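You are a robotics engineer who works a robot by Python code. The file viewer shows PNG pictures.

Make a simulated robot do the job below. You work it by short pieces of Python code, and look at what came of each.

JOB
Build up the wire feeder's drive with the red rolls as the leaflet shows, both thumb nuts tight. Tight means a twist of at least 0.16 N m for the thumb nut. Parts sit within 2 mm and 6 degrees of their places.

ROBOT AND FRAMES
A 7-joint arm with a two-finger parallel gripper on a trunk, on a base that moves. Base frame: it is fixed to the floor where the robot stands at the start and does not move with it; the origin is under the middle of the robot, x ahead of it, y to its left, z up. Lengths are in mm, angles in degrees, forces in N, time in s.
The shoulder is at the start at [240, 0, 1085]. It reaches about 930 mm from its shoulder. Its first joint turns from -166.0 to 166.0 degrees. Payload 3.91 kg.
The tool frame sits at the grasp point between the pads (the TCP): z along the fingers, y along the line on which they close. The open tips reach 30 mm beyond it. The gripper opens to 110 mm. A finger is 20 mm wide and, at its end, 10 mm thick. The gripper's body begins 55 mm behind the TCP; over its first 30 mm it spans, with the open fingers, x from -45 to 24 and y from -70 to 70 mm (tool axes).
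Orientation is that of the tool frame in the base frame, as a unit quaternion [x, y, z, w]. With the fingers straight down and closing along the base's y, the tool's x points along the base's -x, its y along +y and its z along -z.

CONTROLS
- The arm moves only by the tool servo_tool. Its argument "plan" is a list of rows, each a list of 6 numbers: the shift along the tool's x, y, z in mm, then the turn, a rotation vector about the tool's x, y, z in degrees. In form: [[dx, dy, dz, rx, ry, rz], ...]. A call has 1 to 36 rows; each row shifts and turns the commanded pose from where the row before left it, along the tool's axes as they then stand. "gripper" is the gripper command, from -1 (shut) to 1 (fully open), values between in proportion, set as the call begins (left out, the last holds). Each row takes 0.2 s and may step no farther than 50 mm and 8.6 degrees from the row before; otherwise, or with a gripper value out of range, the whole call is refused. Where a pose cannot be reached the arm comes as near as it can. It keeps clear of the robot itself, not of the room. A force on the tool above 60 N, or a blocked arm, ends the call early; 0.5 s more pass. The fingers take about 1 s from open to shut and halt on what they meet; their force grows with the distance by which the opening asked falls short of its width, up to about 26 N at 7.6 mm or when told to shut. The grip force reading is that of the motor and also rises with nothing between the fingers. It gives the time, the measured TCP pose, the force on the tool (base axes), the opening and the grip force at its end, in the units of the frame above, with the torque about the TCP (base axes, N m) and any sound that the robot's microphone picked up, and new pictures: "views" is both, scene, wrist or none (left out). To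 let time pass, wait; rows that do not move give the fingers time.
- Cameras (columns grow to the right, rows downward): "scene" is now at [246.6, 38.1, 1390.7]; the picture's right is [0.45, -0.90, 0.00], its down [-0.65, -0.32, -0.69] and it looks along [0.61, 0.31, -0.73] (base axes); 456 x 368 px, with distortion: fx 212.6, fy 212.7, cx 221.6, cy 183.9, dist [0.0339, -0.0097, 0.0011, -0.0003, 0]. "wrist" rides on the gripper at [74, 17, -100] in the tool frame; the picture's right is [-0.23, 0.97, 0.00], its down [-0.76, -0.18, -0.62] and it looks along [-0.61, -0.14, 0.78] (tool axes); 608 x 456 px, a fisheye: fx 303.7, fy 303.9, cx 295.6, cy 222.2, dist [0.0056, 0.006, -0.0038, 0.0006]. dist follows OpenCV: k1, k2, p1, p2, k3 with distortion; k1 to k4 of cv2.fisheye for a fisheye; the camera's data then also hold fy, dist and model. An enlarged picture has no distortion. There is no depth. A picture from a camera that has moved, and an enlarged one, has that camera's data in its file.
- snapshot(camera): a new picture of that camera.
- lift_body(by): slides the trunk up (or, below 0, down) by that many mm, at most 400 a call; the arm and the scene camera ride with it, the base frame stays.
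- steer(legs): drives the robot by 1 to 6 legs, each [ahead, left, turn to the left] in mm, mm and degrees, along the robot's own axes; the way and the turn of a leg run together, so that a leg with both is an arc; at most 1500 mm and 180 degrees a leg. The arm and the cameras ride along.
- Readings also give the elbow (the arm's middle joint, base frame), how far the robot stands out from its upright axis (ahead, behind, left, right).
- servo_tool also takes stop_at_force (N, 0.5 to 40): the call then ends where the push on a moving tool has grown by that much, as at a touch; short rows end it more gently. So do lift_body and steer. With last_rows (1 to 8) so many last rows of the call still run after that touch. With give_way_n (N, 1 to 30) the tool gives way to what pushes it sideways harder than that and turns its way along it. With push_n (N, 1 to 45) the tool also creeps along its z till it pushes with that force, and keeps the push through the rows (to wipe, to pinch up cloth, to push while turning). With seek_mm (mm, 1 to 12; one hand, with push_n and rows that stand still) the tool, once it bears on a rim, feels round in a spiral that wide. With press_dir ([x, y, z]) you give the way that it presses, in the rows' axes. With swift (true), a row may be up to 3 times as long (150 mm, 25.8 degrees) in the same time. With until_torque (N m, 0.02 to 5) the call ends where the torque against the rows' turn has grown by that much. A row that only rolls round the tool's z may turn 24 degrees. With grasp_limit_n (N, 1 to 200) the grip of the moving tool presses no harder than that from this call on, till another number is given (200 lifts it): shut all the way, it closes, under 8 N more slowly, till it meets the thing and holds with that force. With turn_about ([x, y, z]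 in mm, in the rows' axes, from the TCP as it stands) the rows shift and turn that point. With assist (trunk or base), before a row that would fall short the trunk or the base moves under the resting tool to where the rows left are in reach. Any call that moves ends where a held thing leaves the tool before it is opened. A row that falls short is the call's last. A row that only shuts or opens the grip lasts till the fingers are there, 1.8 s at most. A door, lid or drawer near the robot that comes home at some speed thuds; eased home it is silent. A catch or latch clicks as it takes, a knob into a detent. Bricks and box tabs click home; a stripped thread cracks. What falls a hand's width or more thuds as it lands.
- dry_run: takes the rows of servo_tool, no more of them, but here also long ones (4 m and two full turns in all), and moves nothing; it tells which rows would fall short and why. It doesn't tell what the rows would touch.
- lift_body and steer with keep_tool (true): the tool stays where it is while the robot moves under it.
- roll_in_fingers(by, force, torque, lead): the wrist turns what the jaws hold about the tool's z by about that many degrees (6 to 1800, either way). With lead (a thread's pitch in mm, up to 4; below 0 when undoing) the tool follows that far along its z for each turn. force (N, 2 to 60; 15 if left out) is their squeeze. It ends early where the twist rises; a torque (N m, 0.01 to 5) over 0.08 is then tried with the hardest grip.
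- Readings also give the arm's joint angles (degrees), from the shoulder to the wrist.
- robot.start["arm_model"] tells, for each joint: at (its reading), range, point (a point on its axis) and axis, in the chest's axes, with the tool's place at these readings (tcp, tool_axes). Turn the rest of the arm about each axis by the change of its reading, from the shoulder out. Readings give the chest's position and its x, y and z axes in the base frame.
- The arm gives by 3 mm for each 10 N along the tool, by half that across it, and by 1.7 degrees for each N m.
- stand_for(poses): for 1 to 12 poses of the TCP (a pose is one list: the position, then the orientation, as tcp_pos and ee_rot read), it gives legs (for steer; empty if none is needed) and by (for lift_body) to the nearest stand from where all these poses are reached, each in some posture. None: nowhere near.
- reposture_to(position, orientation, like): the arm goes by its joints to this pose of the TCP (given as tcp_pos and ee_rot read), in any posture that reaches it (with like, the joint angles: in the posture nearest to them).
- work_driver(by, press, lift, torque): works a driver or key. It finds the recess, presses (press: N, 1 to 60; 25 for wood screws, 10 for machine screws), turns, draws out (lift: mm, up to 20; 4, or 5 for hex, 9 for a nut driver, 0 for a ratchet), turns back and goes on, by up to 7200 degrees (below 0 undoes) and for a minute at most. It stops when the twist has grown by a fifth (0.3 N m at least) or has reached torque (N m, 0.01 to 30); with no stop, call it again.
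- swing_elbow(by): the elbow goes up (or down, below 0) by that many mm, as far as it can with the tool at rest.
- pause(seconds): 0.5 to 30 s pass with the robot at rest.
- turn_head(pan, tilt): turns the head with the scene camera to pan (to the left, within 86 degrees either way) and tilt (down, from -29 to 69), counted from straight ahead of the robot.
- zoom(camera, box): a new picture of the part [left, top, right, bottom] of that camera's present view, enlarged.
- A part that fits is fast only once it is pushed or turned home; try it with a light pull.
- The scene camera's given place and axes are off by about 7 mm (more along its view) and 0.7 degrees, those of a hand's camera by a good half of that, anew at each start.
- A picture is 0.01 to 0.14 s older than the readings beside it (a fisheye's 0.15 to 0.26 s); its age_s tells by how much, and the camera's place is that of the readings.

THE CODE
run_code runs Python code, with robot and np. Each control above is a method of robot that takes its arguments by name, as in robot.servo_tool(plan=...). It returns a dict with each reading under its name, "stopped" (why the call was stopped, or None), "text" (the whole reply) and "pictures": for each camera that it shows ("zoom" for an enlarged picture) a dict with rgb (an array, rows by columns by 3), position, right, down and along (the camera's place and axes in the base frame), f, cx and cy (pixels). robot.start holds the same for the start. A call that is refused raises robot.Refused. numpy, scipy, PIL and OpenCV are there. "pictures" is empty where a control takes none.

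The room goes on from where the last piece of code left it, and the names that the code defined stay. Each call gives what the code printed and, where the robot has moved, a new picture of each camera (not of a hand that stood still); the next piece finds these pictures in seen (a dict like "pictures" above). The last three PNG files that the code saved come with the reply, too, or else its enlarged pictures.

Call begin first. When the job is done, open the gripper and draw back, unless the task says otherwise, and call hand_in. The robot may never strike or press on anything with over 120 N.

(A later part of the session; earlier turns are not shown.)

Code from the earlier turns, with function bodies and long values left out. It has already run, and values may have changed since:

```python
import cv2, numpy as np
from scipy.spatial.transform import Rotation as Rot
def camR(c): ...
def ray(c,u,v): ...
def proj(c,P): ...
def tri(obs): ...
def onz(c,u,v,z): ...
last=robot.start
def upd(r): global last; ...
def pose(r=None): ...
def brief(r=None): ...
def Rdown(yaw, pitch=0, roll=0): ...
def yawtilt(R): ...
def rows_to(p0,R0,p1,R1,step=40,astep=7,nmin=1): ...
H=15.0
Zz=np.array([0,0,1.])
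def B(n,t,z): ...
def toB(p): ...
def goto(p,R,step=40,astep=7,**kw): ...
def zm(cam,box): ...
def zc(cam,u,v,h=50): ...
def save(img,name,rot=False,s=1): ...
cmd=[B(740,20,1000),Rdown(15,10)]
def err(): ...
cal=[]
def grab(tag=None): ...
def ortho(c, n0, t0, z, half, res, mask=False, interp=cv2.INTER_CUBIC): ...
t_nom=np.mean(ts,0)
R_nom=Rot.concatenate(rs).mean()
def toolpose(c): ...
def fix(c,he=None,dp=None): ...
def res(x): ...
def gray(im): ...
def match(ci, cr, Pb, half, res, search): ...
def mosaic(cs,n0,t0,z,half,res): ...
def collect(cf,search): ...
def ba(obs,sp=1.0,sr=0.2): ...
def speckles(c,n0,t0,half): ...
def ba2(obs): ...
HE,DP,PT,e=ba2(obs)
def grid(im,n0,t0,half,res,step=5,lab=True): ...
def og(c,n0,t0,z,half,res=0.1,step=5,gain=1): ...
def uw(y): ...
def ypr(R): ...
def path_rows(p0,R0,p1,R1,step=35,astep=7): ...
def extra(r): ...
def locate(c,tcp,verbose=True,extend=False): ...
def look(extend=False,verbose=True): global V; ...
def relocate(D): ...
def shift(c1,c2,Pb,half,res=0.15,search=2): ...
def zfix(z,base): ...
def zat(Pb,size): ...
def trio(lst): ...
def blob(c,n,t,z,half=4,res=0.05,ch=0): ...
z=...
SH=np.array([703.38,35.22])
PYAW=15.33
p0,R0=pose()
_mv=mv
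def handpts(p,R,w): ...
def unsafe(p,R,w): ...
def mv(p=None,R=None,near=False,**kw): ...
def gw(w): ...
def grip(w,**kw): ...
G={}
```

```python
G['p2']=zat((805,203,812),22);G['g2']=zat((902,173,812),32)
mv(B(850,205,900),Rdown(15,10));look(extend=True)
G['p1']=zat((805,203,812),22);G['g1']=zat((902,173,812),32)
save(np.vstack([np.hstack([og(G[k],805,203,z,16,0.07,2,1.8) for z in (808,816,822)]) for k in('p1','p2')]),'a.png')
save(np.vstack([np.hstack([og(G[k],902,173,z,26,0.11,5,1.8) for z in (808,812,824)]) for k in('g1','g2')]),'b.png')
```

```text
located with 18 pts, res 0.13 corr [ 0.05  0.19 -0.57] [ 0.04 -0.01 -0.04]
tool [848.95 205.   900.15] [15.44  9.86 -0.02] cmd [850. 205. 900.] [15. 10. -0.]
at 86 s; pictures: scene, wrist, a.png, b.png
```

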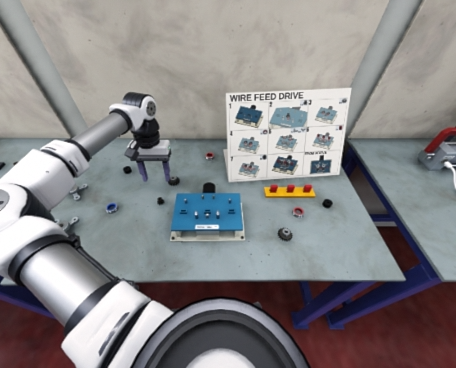

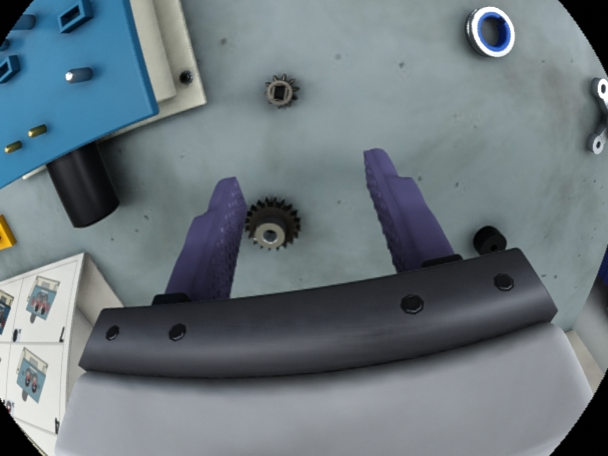

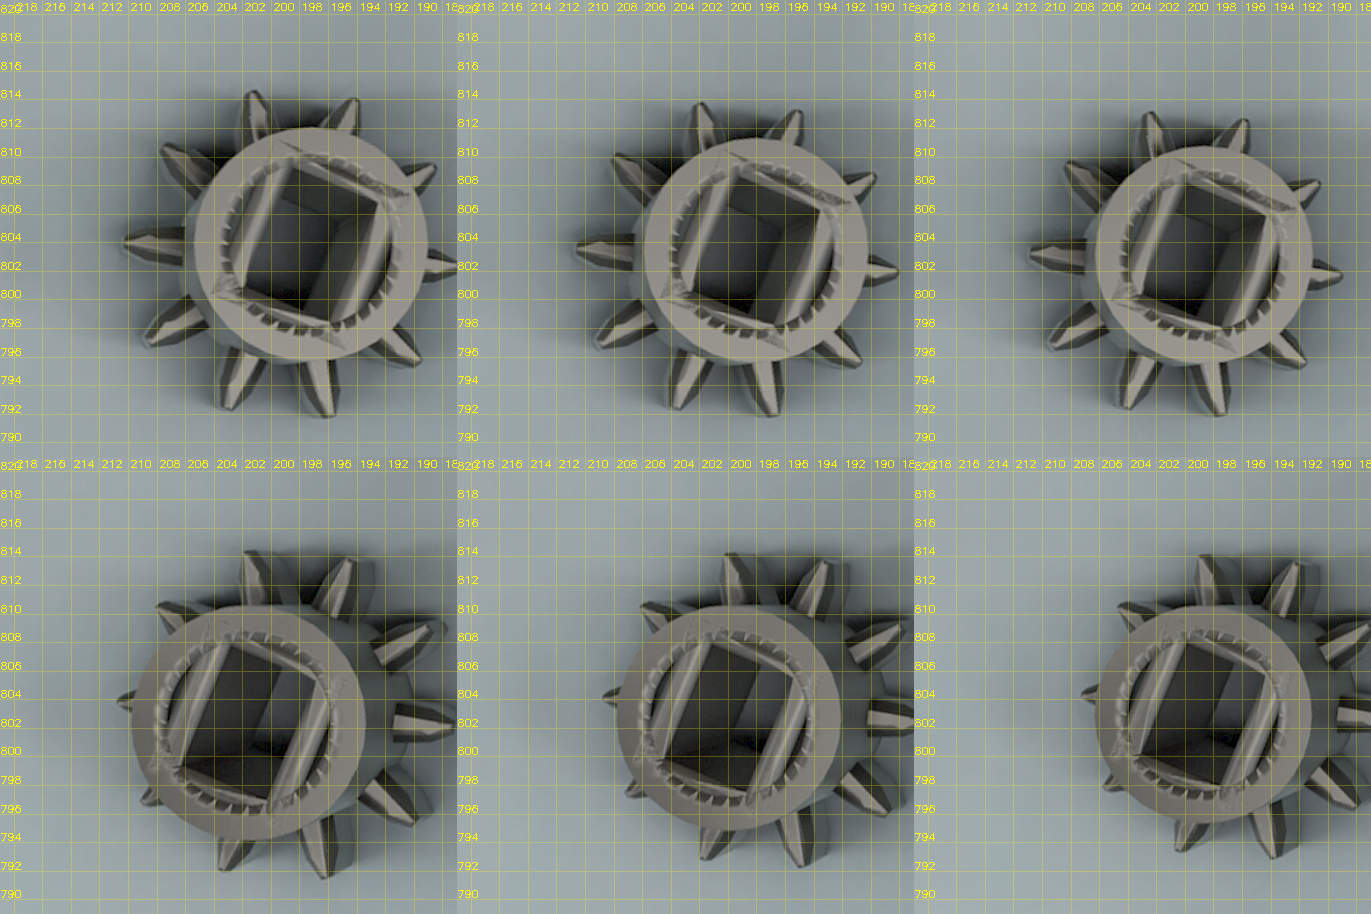

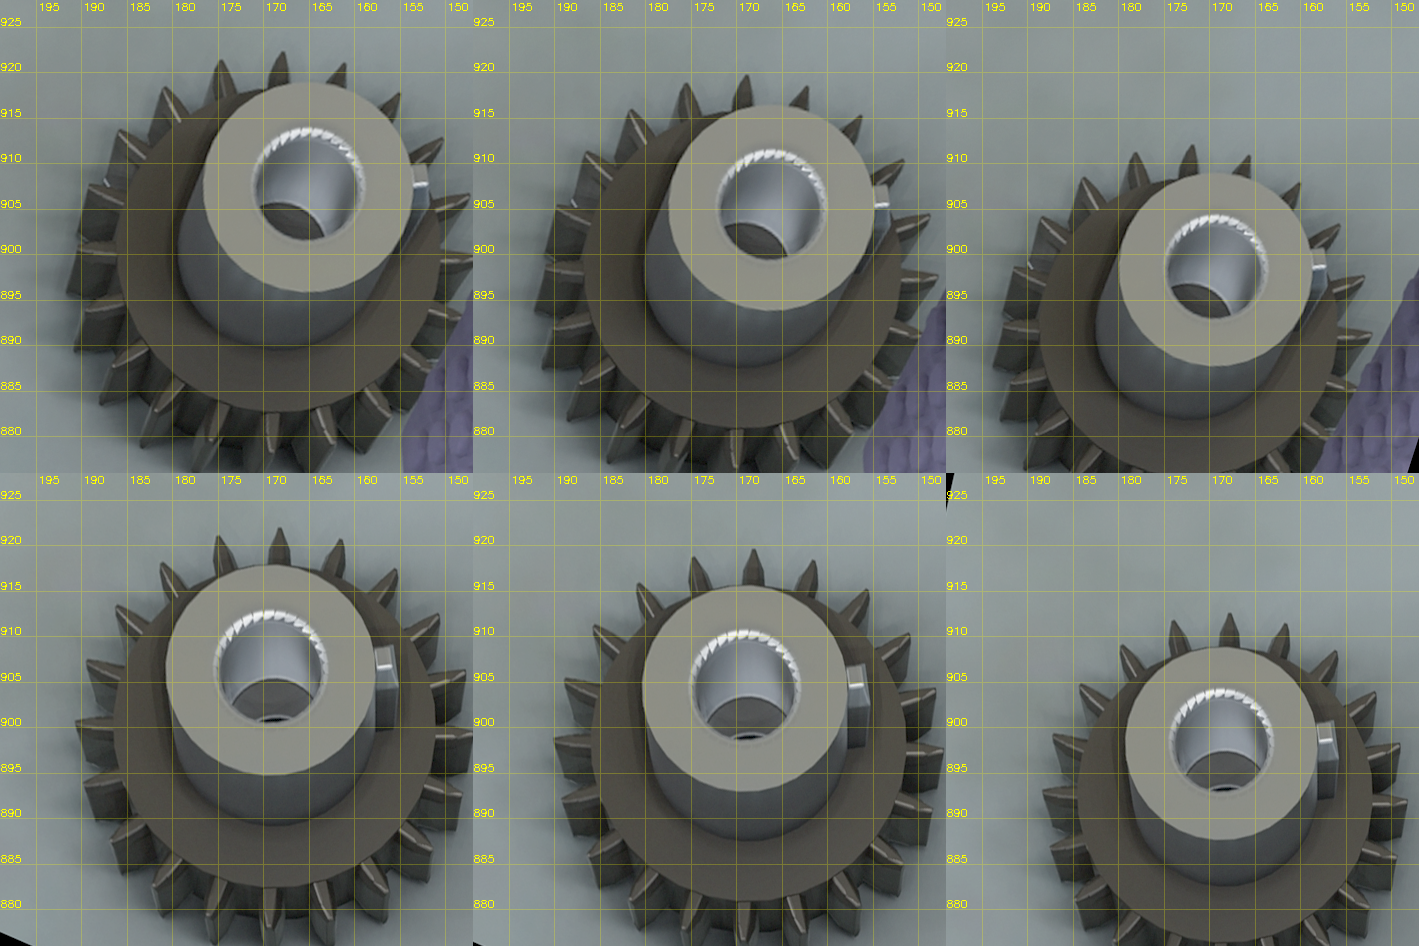

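```python
def sync():
    cmd[0],cmd[1]=V['tool']
def exact(Pb,R,tol=0.25,n=3,near=False,verbose=True,**kw):
    P=B(*Pb)
    mv(P,R,near=near,**kw)
    for i in range(n+1):
        look(verbose=False);p,Rm=V['tool'];e=toB(p-P);ea=(R.inv()*Rm).as_rotvec(degrees=True)
        if verbose: print(' err',np.round(e,2),np.round(ea,2),'F',np.round(toB(last['contact_force']),1))
        if (np.linalg.norm(e[:2])<tol and abs(e[2])<2*tol and np.abs(ea).max()<0.3) or i==n: break
        g=1.0 if i==0 else 0.7
        cmd[0]=P+g*(p-P);cmd[1]=R*Rot.from_rotvec(g*ea,degrees=True);mv(P,R,near=near,**kw)
    return V
grip(32)
mv(B(803.1,198.7,900),Rdown(172.6))
exact((803.1,198.7,862),Rdown(172.6))
z=zat((803.1,198.7,820),25)
save(np.hstack([og(z,803,199,822,14,0.06,2,1.8),og(z,803,199,808,14,0.06,2,1.8)]),'a.png')
print(last['joint angles'])
```

```text
Traceback (most recent call last):
  File "code34", line 16, in <module>
    exact((803.1,198.7,862),Rdown(172.6))
    ~~~~~^^^^^^^^^^^^^^^^^^^^^^^^^^^^^^^^
  File "code34", line 6, in exact
    mv(P,R,near=near,**kw)
    ~~^^^^^^^^^^^^^^^^^^^^
  File "code31", line 20, in mv
    if u: raise RuntimeError('path too near the '+u+' at %.2f'%s)
          ^^^^^^^^^^^^^^^^^^^^^^^^^^^^^^^^^^^^^^^^^^^^^^^^^^^^^^^
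RuntimeError: path too near the plate at 0.79
at 92 s; pictures: scene, wrist
```

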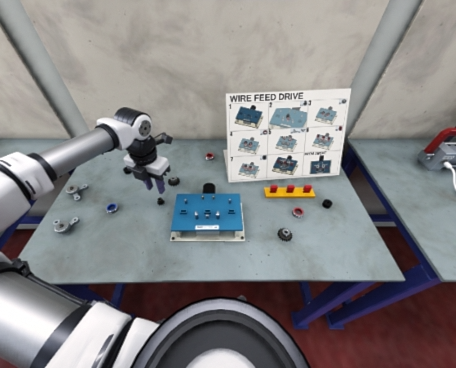

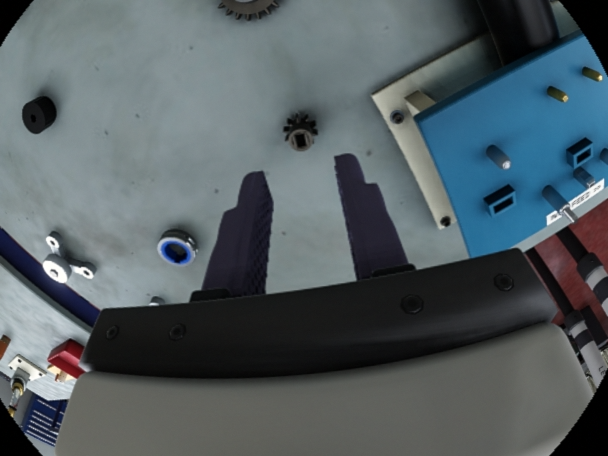

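```python
def unsafe(p,R,w):
    q=handpts(p,R,w);n,t,z=q.T
    a=((n>645)&(n<808)&(t>-85)&(t<150)&(z<888))|((n>670)&(n<750)&(t>-60)&(t<130)&(z<920))
    b=(n>790)&(n<880)&(t>0)&(t<70)&(z<870)
    c=(z<800.5)
    d=(t<-15)&(t>-420)&(z<1090)&(n>885+(z-800)*0.2)
    return 'plate' if a.any() else 'motor' if b.any() else 'bench' if c.any() else 'leaflet' if d.any() else None
exact((803.1,198.7,858),Rdown(172.6))
z=zat((803.1,198.7,820),25)
save(np.hstack([og(z,803,199,822,14,0.06,2,1.8),og(z,803,199,808,14,0.06,2,1.8)]),'a.png')
save(z['rgb'],'b.png')
print(last['joint angles'])
```

```text
err [-1.9  -0.39  0.91] [-0.04  0.31 -0.13] F [0.4 0.3 0. ]
 err [ 0.74  0.44 -0.38] [-0.22 -0.1  -0.13] F [-0.1 -0.1  0.7]
 err [-0.19  0.52 -0.3 ] [-0.25 -0.14 -0.14] F [-0.6 -0.7 -0.1]
 err [ 0.62  0.15 -0.23] [ 0.41  0.1  -0.16] F [-0.4  0.  -0.5]
[-75.4, 98.4, 99.7, 105.0, 84.6, 78.5, -6.5]
at 97 s; pictures: scene, wrist, a.png, b.png
```

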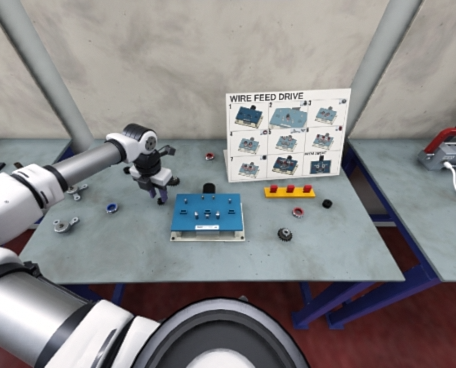

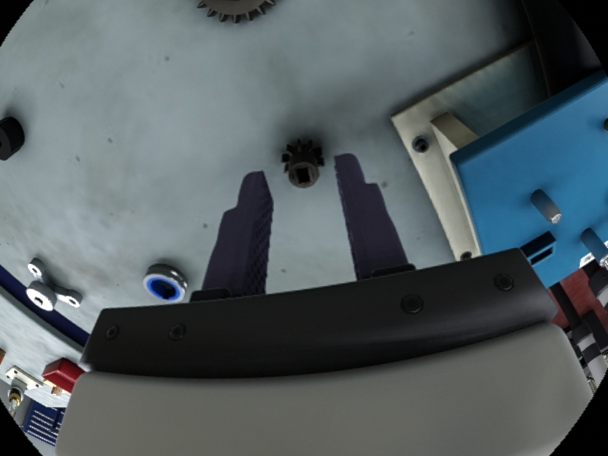

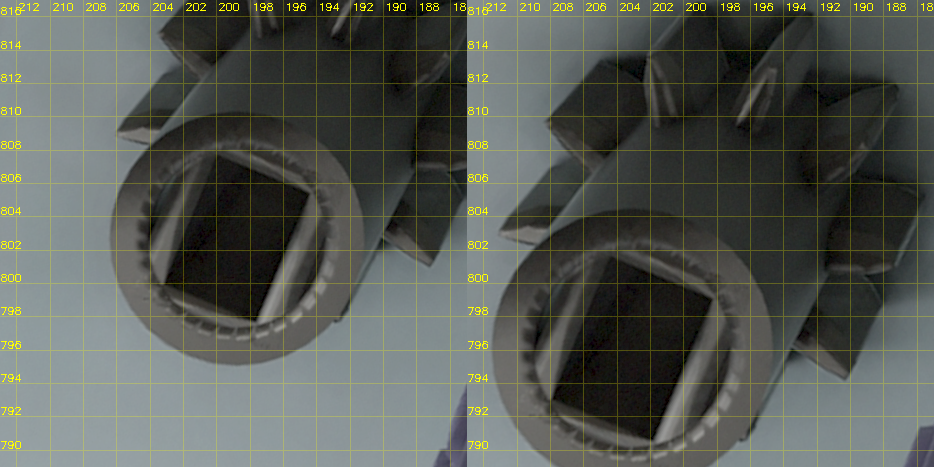

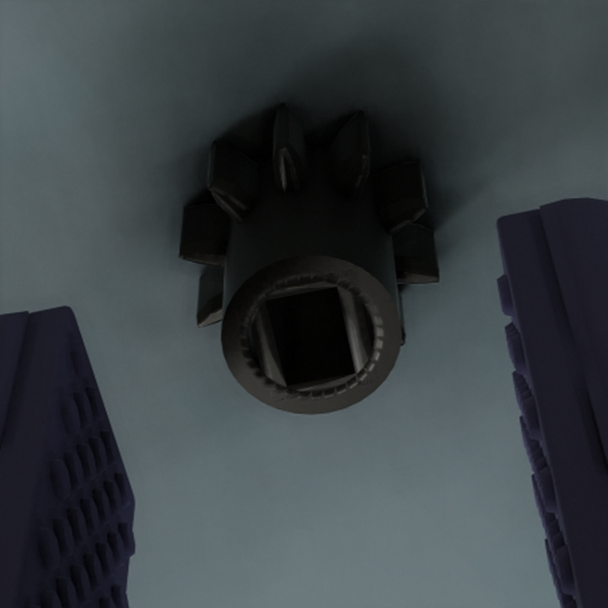

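```python
def toolcam(c):
    # the same camera in the tool frame
    d=dict(c);M=(R_nom*Rot.from_rotvec(HE[3:],degrees=True)).as_matrix();d['position']=t_nom+HE[:3];d['right'],d['down'],d['along']=M.T;return d
def side(c,y,res=0.1):
    xs=np.arange(-25,25,res);zs=np.arange(-20,45,res);X,Z=np.meshgrid(xs,zs)
    uv=proj(toolcam(c),np.c_[X.ravel(),np.full(X.size,y),Z.ravel()]).reshape(*X.shape,2).astype(np.float32)
    im=cv2.remap(c['rgb'],uv[...,0],uv[...,1],cv2.INTER_CUBIC);im=(255*(im/255.)**0.6).astype(np.uint8)
    for x in(-10,0,10): cv2.line(im,(int((x+25)/res),0),(int((x+25)/res),im.shape[0]),(255,255,0),1)
    for z in(0,10,20,30): cv2.line(im,(0,int((z+20)/res)),(im.shape[1],int((z+20)/res)),(255,255,0),1)
    return im
save(np.hstack([side(cal[2],55),side(cal[2],-55)]),'a.png')
r=robot.zoom(camera='scene',box=[115,150,195,215])
```

```text
at 97 s; pictures: a.png
```

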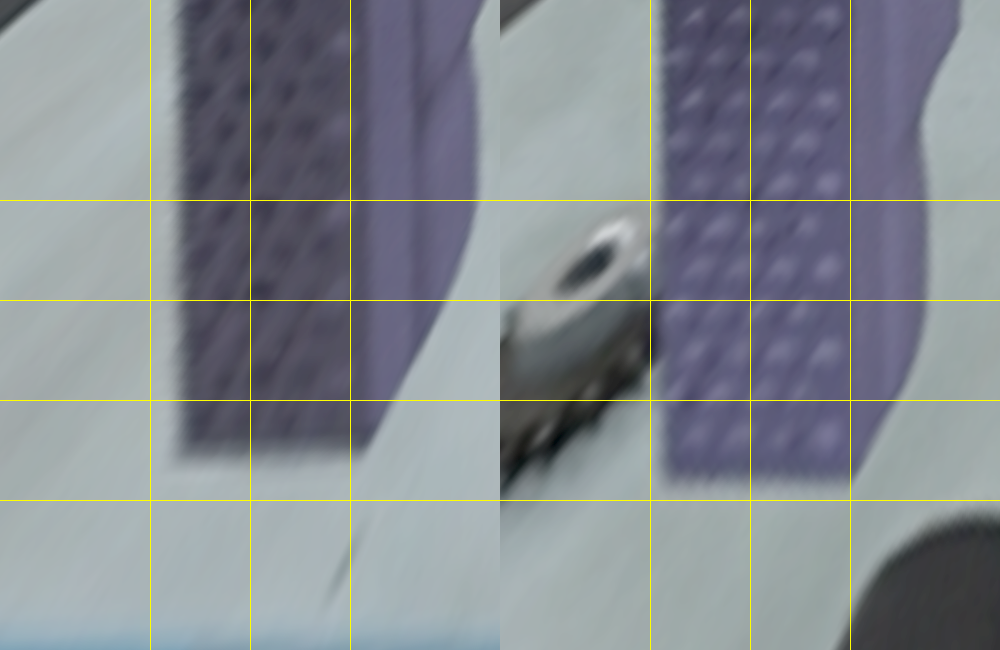

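```python
def inhand(zt,half=14,res=0.06,gain=1.8,x0=0,y0=0,zoomsize=None,step=2,z=None):
    # rectified view onto the tool plane z=zt ; picture up = -tool x, left = +tool y (as from above at yaw H)
    if z is None:
        tc=toolcam(V);P=np.array([x0,y0,zt]);uv=proj(tc,P)[0];h=max((zoomsize or half*1.5)/np.linalg.norm(P-tc['position'])*304,25)
        z=zm('wrist',[max(0,uv[0]-h),max(0,uv[1]-h),uv[0]+h,uv[1]+h]);z=zfix(toolcam(z),tc)
    return z
def flat(z):
    # express a tool-frame camera as if the tool stood at the origin, fingers down, at the bench's heading
    R=Rdown(H);d=dict(z)
    for k in('position','right','down','along'): d[k]=R.apply(z[k])
    return d
mv(B(803.1,198.7,842.6),step=8);look()
r=grip(0);brief()
look();Vg=V
zt=V['tool'][0][2]-822.8
zi=flat(inhand(zt))
save(np.hstack([og(zi,0,0,-zt,14,0.06,2,1.8),og(zi,0,0,-zt-13,14,0.06,2,1.8)]),'a.png');print(zt)
```

```text
located with 8 pts, res 0.24 corr [-0.32 -0.09  0.7 ] [ 0.01 -0.03  0.01]
tool [803.7  198.94 842.31] [172.84   0.08   0.33] cmd [803.1 198.7 842.6] [172.6   0.   -0. ]
t 99.6 p [725.2 399.9 841.1] yaw/tilt [172.89   0.1    0.24] F [1.1, -0.7, 0.5] T [0.01, 0.03, -0.01] w 13.7 gf 25.3 stop None
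located with 8 pts, res 0.22 corr [-0.29  0.1   0.11] [ 0.13 -0.04 -0.01]
tool [803.75 199.17 841.72] [172.81   0.07   0.45] cmd [803.1 198.7 842.6] [172.6   0.   -0. ]
18.9219987402995
at 100 s; pictures: scene, wrist, a.png
```

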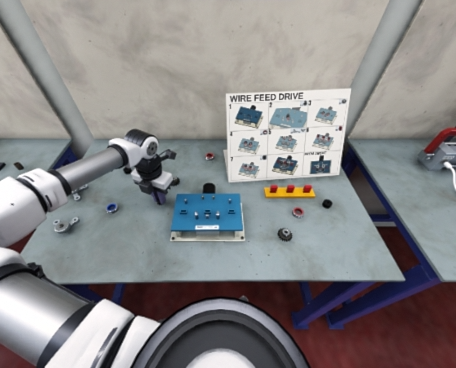

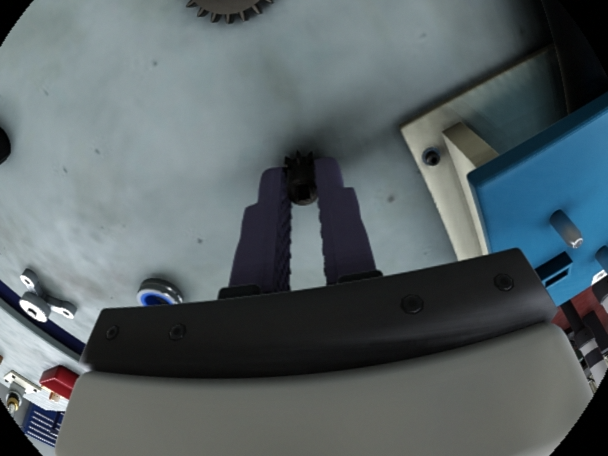

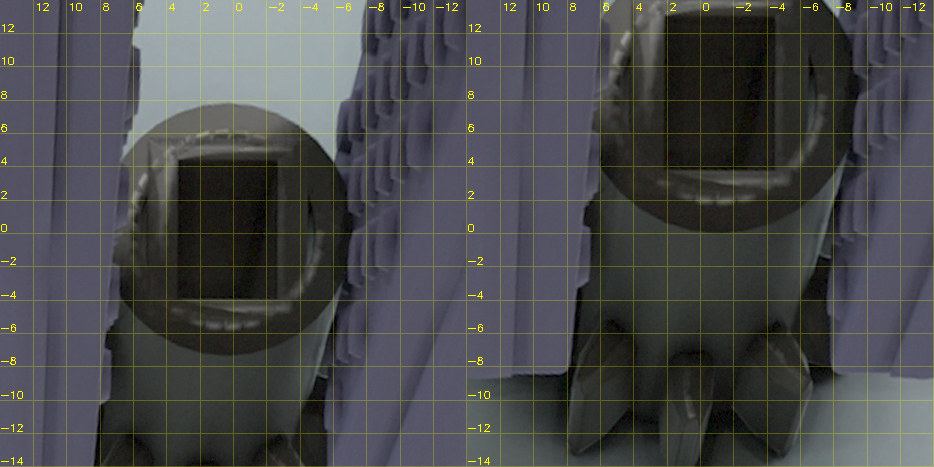

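```python
def tcp_for(target,yaw,off):
    # off = (n', t') offset of the part as read in the flat in-hand view
    a=np.radians(yaw-H);c,s=np.cos(a),np.sin(a)
    return np.array(target)-np.array([c*off[0]-s*off[1],s*off[0]+c*off[1]])
mv(B(803.1,198.7,870),step=10);mv(B(803.1,198.7,965))
mv(B(703.5,35,965),Rdown(PYAW+90));look()
zi=flat(inhand(zt));a=og(zi,0,0,-zt,14,0.06,2,1.8)
q=tcp_for(SH,PYAW+90,(0.25,0.33));print(q)
exact((*q,925),Rdown(PYAW+90),near=True,step=12)
z=zat((703,35,885),35)
save(np.hstack([a,cv2.resize(z['rgb'],(467,467))]),'a.png')
sc=robot.zoom(camera='scene',box=[175,170,240,225])['pictures']['zoom'];save(sc['rgb'],'b.png',s=2)
```

```text
located with 14 pts, res 0.15 corr [ 0.44 -0.15 -0.37] [-0.01  0.03  0.01]
tool [704.68  34.86 964.01] [105.58  -0.27   0.11] cmd [703.5  35.  965. ] [105.33   0.    -0.  ]
[703.711  34.972]
 err [ 1.72 -0.25 -2.35] [ 0.12 -0.31 -0.29] F [ 0.4 -0.  -0.6]
 err [-0.49 -0.08  0.58] [0.08 0.18 0.28] F [-0.4 -0.1  0.1]
 err [-0.41 -0.04  0.73] [0.08 0.25 0.23] F [ 0.   0.5 -0.8]
 err [-0.15 -0.2   0.46] [-0.36 -0.29 -0.29] F [-0.2 -0.1 -0.5]
at 110 s; pictures: scene, wrist, a.png, b.png
```

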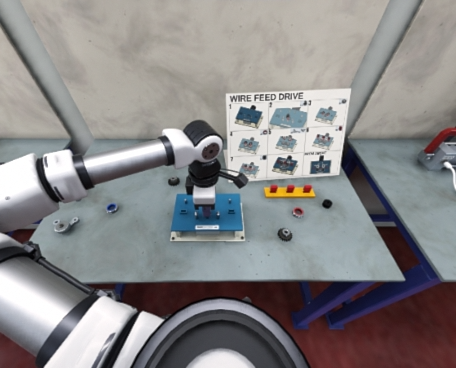

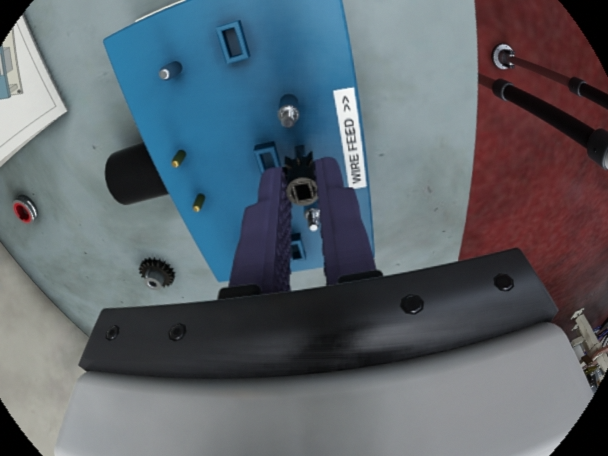

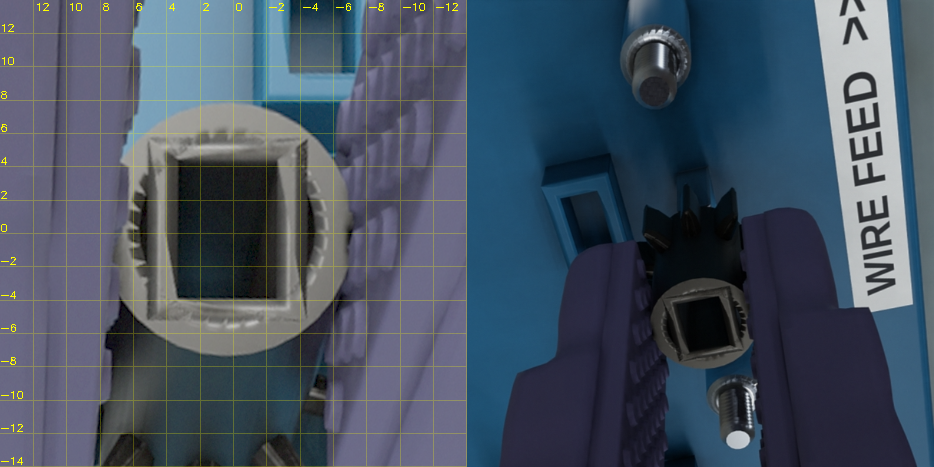

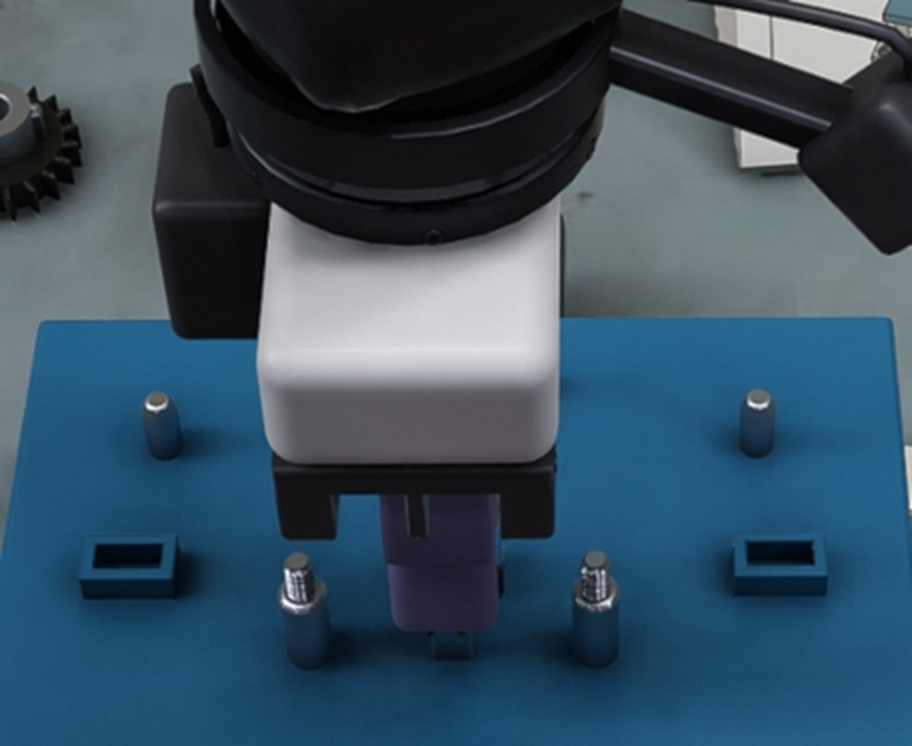

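```python
def force():
    return toB(last.get('mean force',last['contact_force']))
def descend(zgoal,step=1.5,fmax=6,flat_max=10,verbose=True):
    while cmd[0][2]>zgoal+1e-6:
        d=min(step,cmd[0][2]-zgoal)
        _mv(cmd[0]-Zz*d,None,settle=2)
        F=force()
        if verbose: print(' cmd z %.1f'%cmd[0][2],'tcp',np.round(toB(last['tcp_pos']),1),'F',np.round(F,1),'T',np.round(toB(last['ft_torque']),2))
        if F[2]>fmax or np.hypot(*F[:2])>flat_max or last['stopped']: return False
    return True
descend(901,1.5,6);look()
```

```text
cmd z 923.5 tcp [702.5  34.  924.4] F [-0.1 -0.2 -0.5] T [-0.   -0.01  0.03]
 cmd z 922.0 tcp [704.2  34.3 920. ] F [-0.3  0.2 -0.5] T [-0.03 -0.03  0.  ]
 cmd z 920.5 tcp [703.7  35.  920.3] F [-0.  -0.1 -0.4] T [-0.01 -0.03  0.01]
 cmd z 919.0 tcp [704.5  33.  918.9] F [-0.1 -0.1 -0.5] T [-0.    0.02 -0.05]
 cmd z 917.5 tcp [704.3  34.3 917.7] F [-1.1  0.2  0.4] T [0.02 0.04 0.03]
 cmd z 916.0 tcp [703.5  34.6 916.1] F [-0.6 -0.1 -0.4] T [0.01 0.02 0.  ]
 cmd z 914.5 tcp [704.1  34.  915.1] F [-0.1 -0.   0.2] T [ 0.01 -0.    0.02]
 cmd z 913.0 tcp [703.3  33.6 912.7] F [-0.4 -0.1 -0.5] T [-0.02 -0.   -0.01]
 cmd z 911.5 tcp [703.8  34.  912.2] F [ 0.2 -0.7 -0.5] T [ 0.01  0.01 -0.01]
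 cmd z 910.0 tcp [703.5  34.4 909.2] F [-0.3  0.5  0.2] T [ 0.01 -0.01 -0.02]
 cmd z 908.5 tcp [704.8  34.4 908.1] F [-0.4 -0.3 -0.1] T [-0.03 -0.02  0.  ]
 cmd z 907.0 tcp [703.   34.  906.3] F [-0.5 -0.4  0. ] T [-0.01  0.   -0.01]
 cmd z 905.5 tcp [704.3  34.6 904.5] F [-0.3 -2.2  0.8] T [-0.11 -0.    0.04]
 cmd z 904.0 tcp [704.3  35.5 904.8] F [ 0.1 -3.5  0.6] T [-0.12 -0.01  0.02]
 cmd z 902.5 tcp [704.9  34.6 903.3] F [ 0.3 -3.8  1.3] T [-0.15 -0.01  0.  ]
 cmd z 901.0 tcp [704.8  34.7 903.2] F [-0.1 -3.1  5.9] T [-0.14 -0.07  0.01]
located with 9 pts, res 0.10 corr [-1.    0.2  -0.46] [0.15 0.02 0.04]
tool [703.75  34.89 903.52] [105.55  -0.13  -0.2 ] cmd [703.71  34.97 901.  ] [105.33   0.    -0.  ]
at 122 s; pictures: scene, wrist
```

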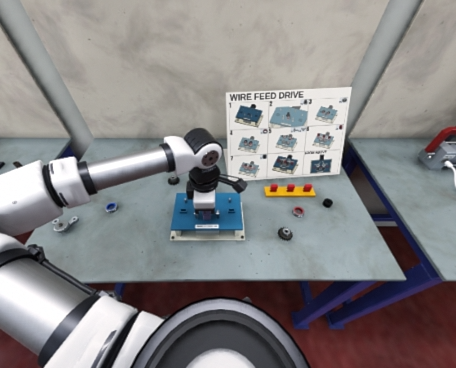

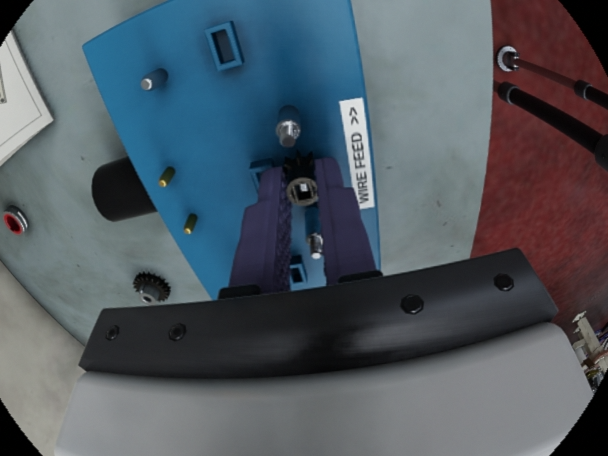

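```python
descend(899,1,12);print(extra(last))
mv(B(703.71,34.97,903),near=True)
grip(24);brief()
mv(B(703.71,34.97,930),near=True,step=10)
mv(B(725,33,960),near=True);mv(B(735,33,955),Rdown(15,20));look()
z=zat((703,35,875),40);ZP=z
save(np.hstack([og(z,703.4,35.2,871,14,0.06,2,1.8),og(z,703.4,35.2,884.6,14,0.06,2,1.8)]),'a.png')
sc=robot.zoom(camera='scene',box=[175,180,240,235])['pictures']['zoom'];save(sc['rgb'],'b.png',s=2)
```

```text
cmd z 900.0 tcp [704.8  34.6 903.2] F [-0.7 -3.5  8.2] T [-0.14 -0.06  0.02]
OFF by (array([ 0.954, -0.374,  4.2  ]), array([-0.252,  0.048, -0.197]))
 cmd z 899.0 tcp [704.7  34.6 903.2] F [-0.7 -3.  10.2] T [-0.14 -0.   -0.04]
['mean force: [0.09, -3.05, 10.22]']
t 125.1 p [671.9 215.7 903.3] yaw/tilt [105.53  -0.14  -0.39] F [0.2, 0.3, 0.0] T [0.01, 0.01, 0.0] w 23.8 gf 0.0 stop None
located with 31 pts, res 0.09 corr [ 0.26  0.13 -0.09] [ 0.   -0.02 -0.04]
tool [735.16  32.62 954.92] [15.27 20.33 -0.07] cmd [735.  33. 955.] [15. 20. -0.]
at 131 s; pictures: scene, wrist, a.png, b.png
```

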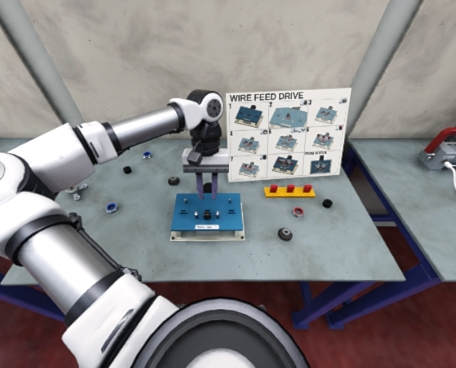

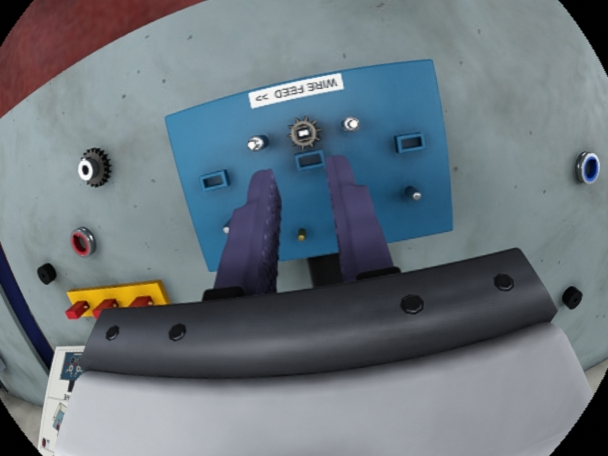

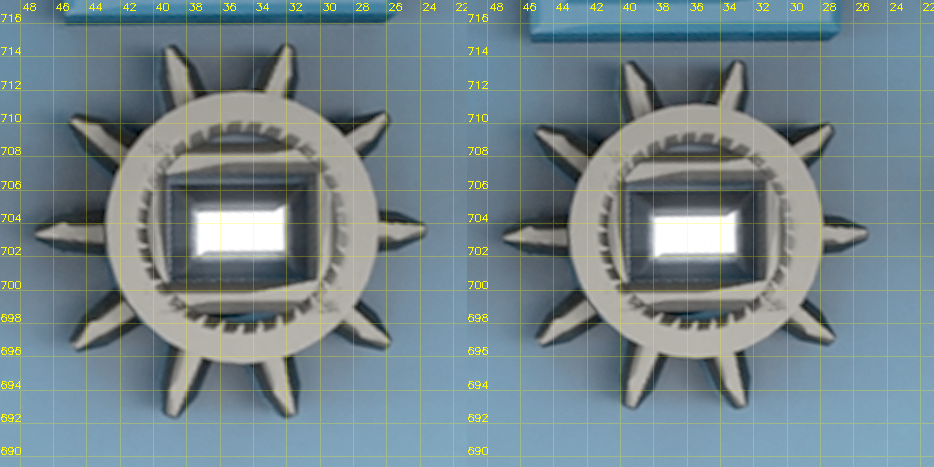

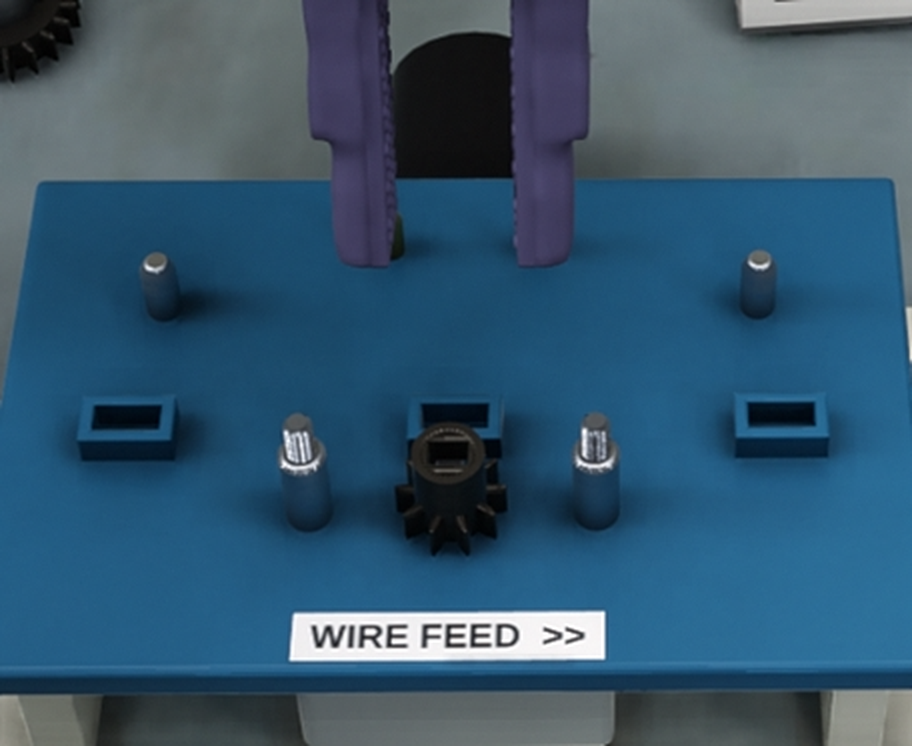

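```python
grip(100)
mv(B(740,0,1010),Rdown(15,0));mv(B(800,-250,1010),Rdown(15,-25));look()
```

```text
located with 3 pts, res 0.03 corr [ 0.26 -0.42  0.45] [ 0.01 -0.02 -0.06]
tool [ 799.59 -250.39 1009.71] [ 15.11 -24.97  -0.03] cmd [ 800. -250. 1010.] [ 15. -25.  -0.]
at 137 s; pictures: scene, wrist
```

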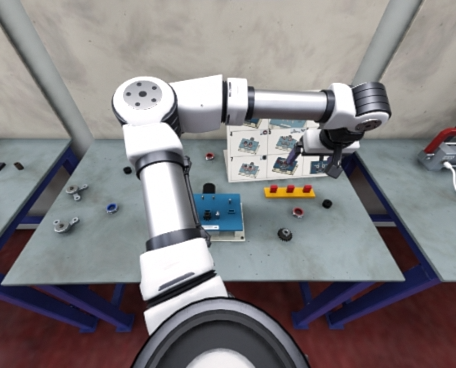

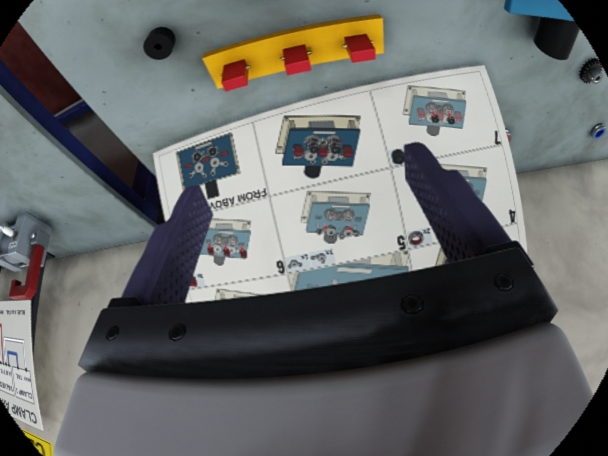

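```python
a=zc('wrist',338,218,28);b=zc('wrist',228,243,26);c=zc('wrist',322,147,36)
save(a['rgb'],'a.png',True,1.5);save(b['rgb'],'b.png',True,1.5);save(c['rgb'],'c.png',True,1.5)
```

```text
at 137 s; pictures: a.png, b.png, c.png
```

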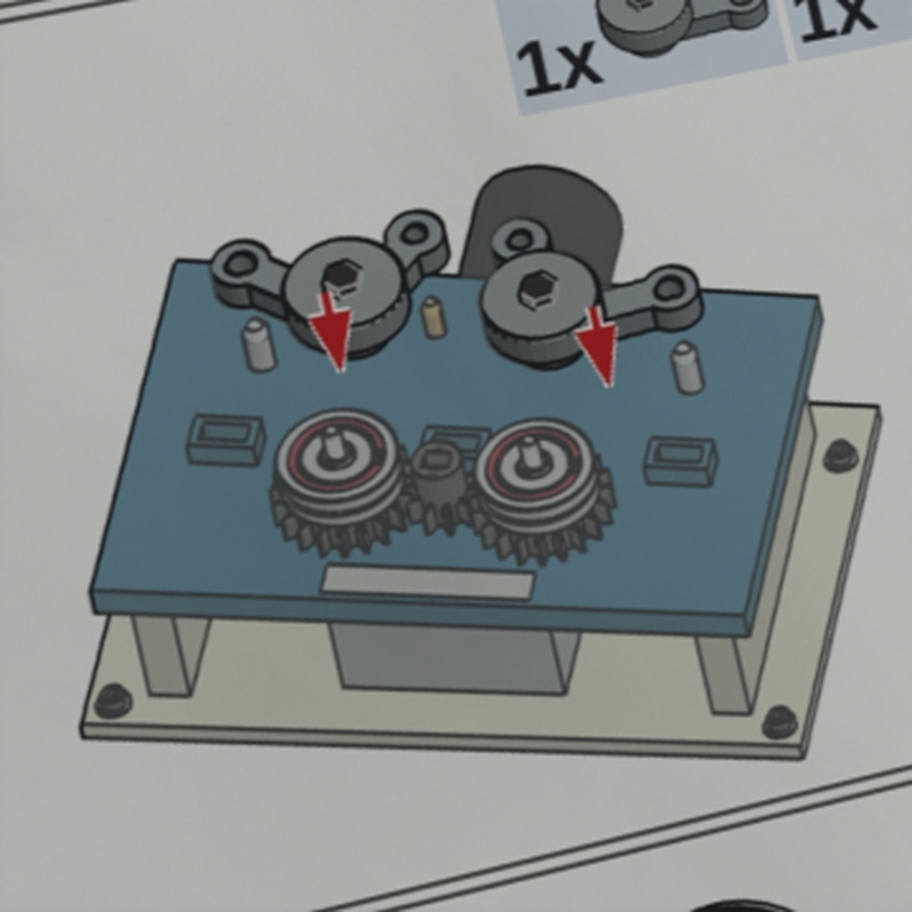

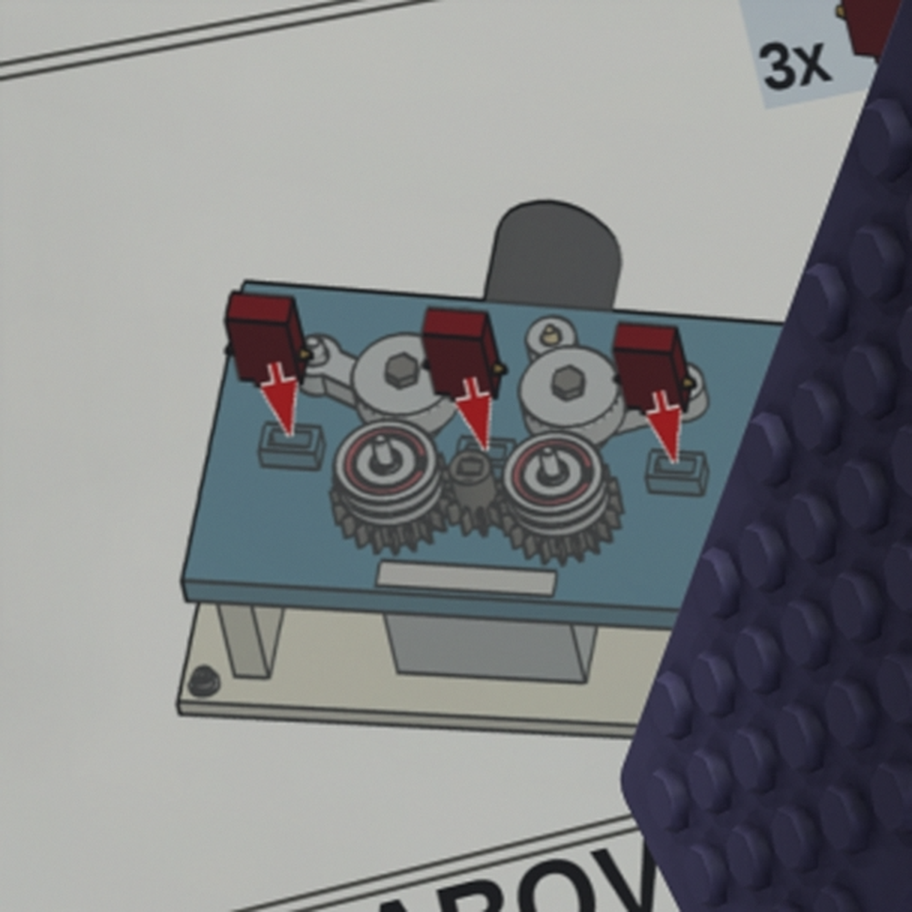

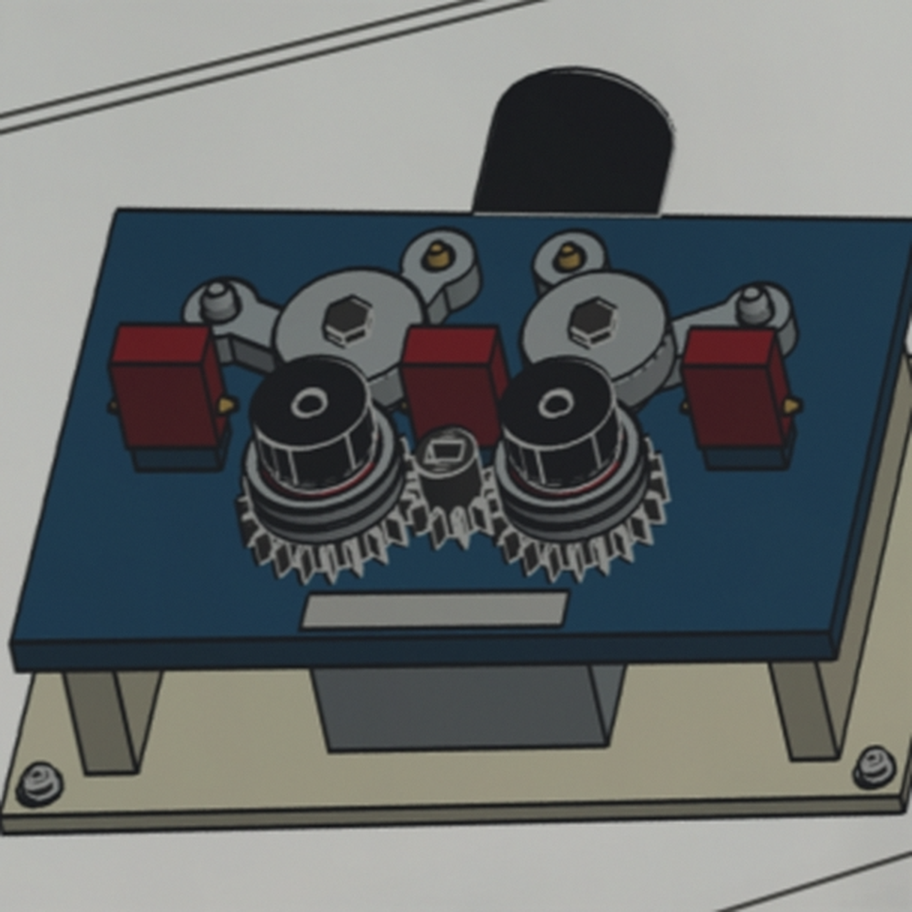

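```python
mv(B(740,-215,960),Rdown(15,10));grip(70)
mv(B(735,-215,900),Rdown(15,10));look(extend=True)
G['gR1']=zat((683,-203,812),34);G['rR1']=zat((765,-262,808),28)
print(last['joint angles'])
```

```text
located with 9 pts, res 0.15 corr [ 0.05 -1.01 -0.18] [-0.07  0.01  0.  ]
tool [ 735.09 -214.74  899.15] [14.93 10.41  0.13] cmd [ 735. -215.  900.] [15. 10. -0.]
[-28.2, 93.8, 90.2, 109.6, 76.2, 90.0, 98.6]
at 141 s; pictures: scene, wrist, 265_zoom.png, 266_zoom.png
```

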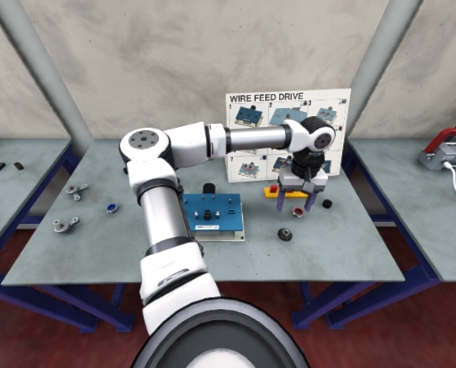

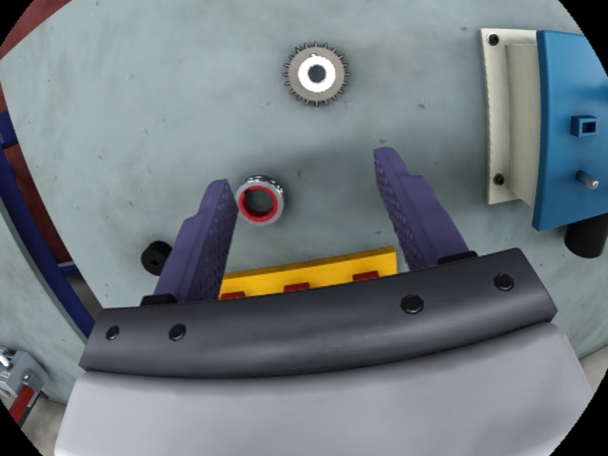

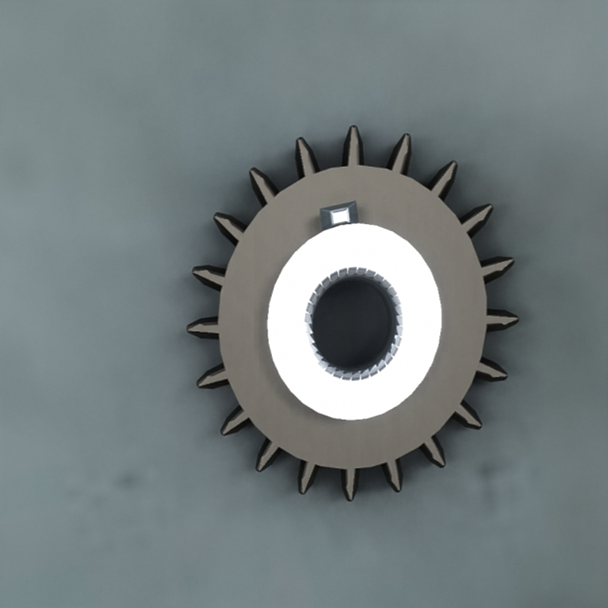

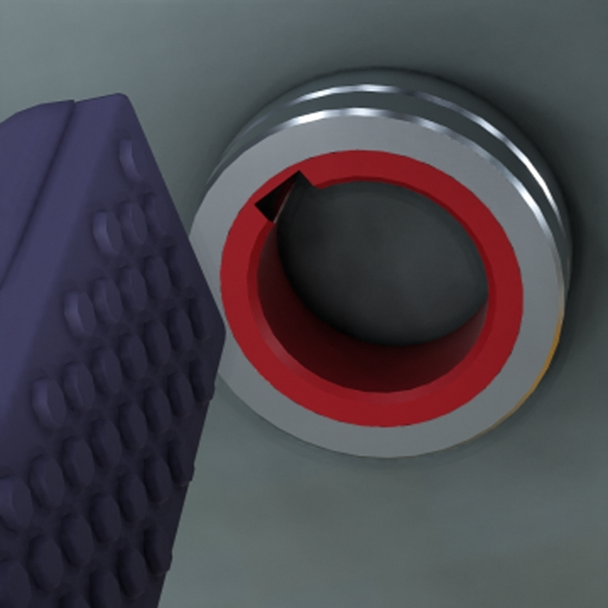

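```python
mv(B(735,-225,900),Rdown(105,0));look(extend=True)
G['gR2']=zat((683,-198,812),34);G['rR2']=zat((767,-258,808),28)
save(np.vstack([np.hstack([og(G[k],682,-198,z,26,0.11,5,1.3) for z in (808,812,824)]) for k in('gR1','gR2')]),'a.png')
save(np.vstack([np.hstack([og(G[k],767,-258,z,22,0.1,5,1.3) for z in (810,814)]) for k in('rR1','rR2')]),'b.png')
```

```text
located with 10 pts, res 0.17 corr [-0.18 -0.3  -0.06] [ 0.11 -0.05 -0.1 ]
tool [ 735.29 -225.12  899.83] [104.98  -0.31  -0.33] cmd [ 735. -225.  900.] [105.   0.  -0.]
at 144 s; pictures: scene, wrist, a.png, b.png
```

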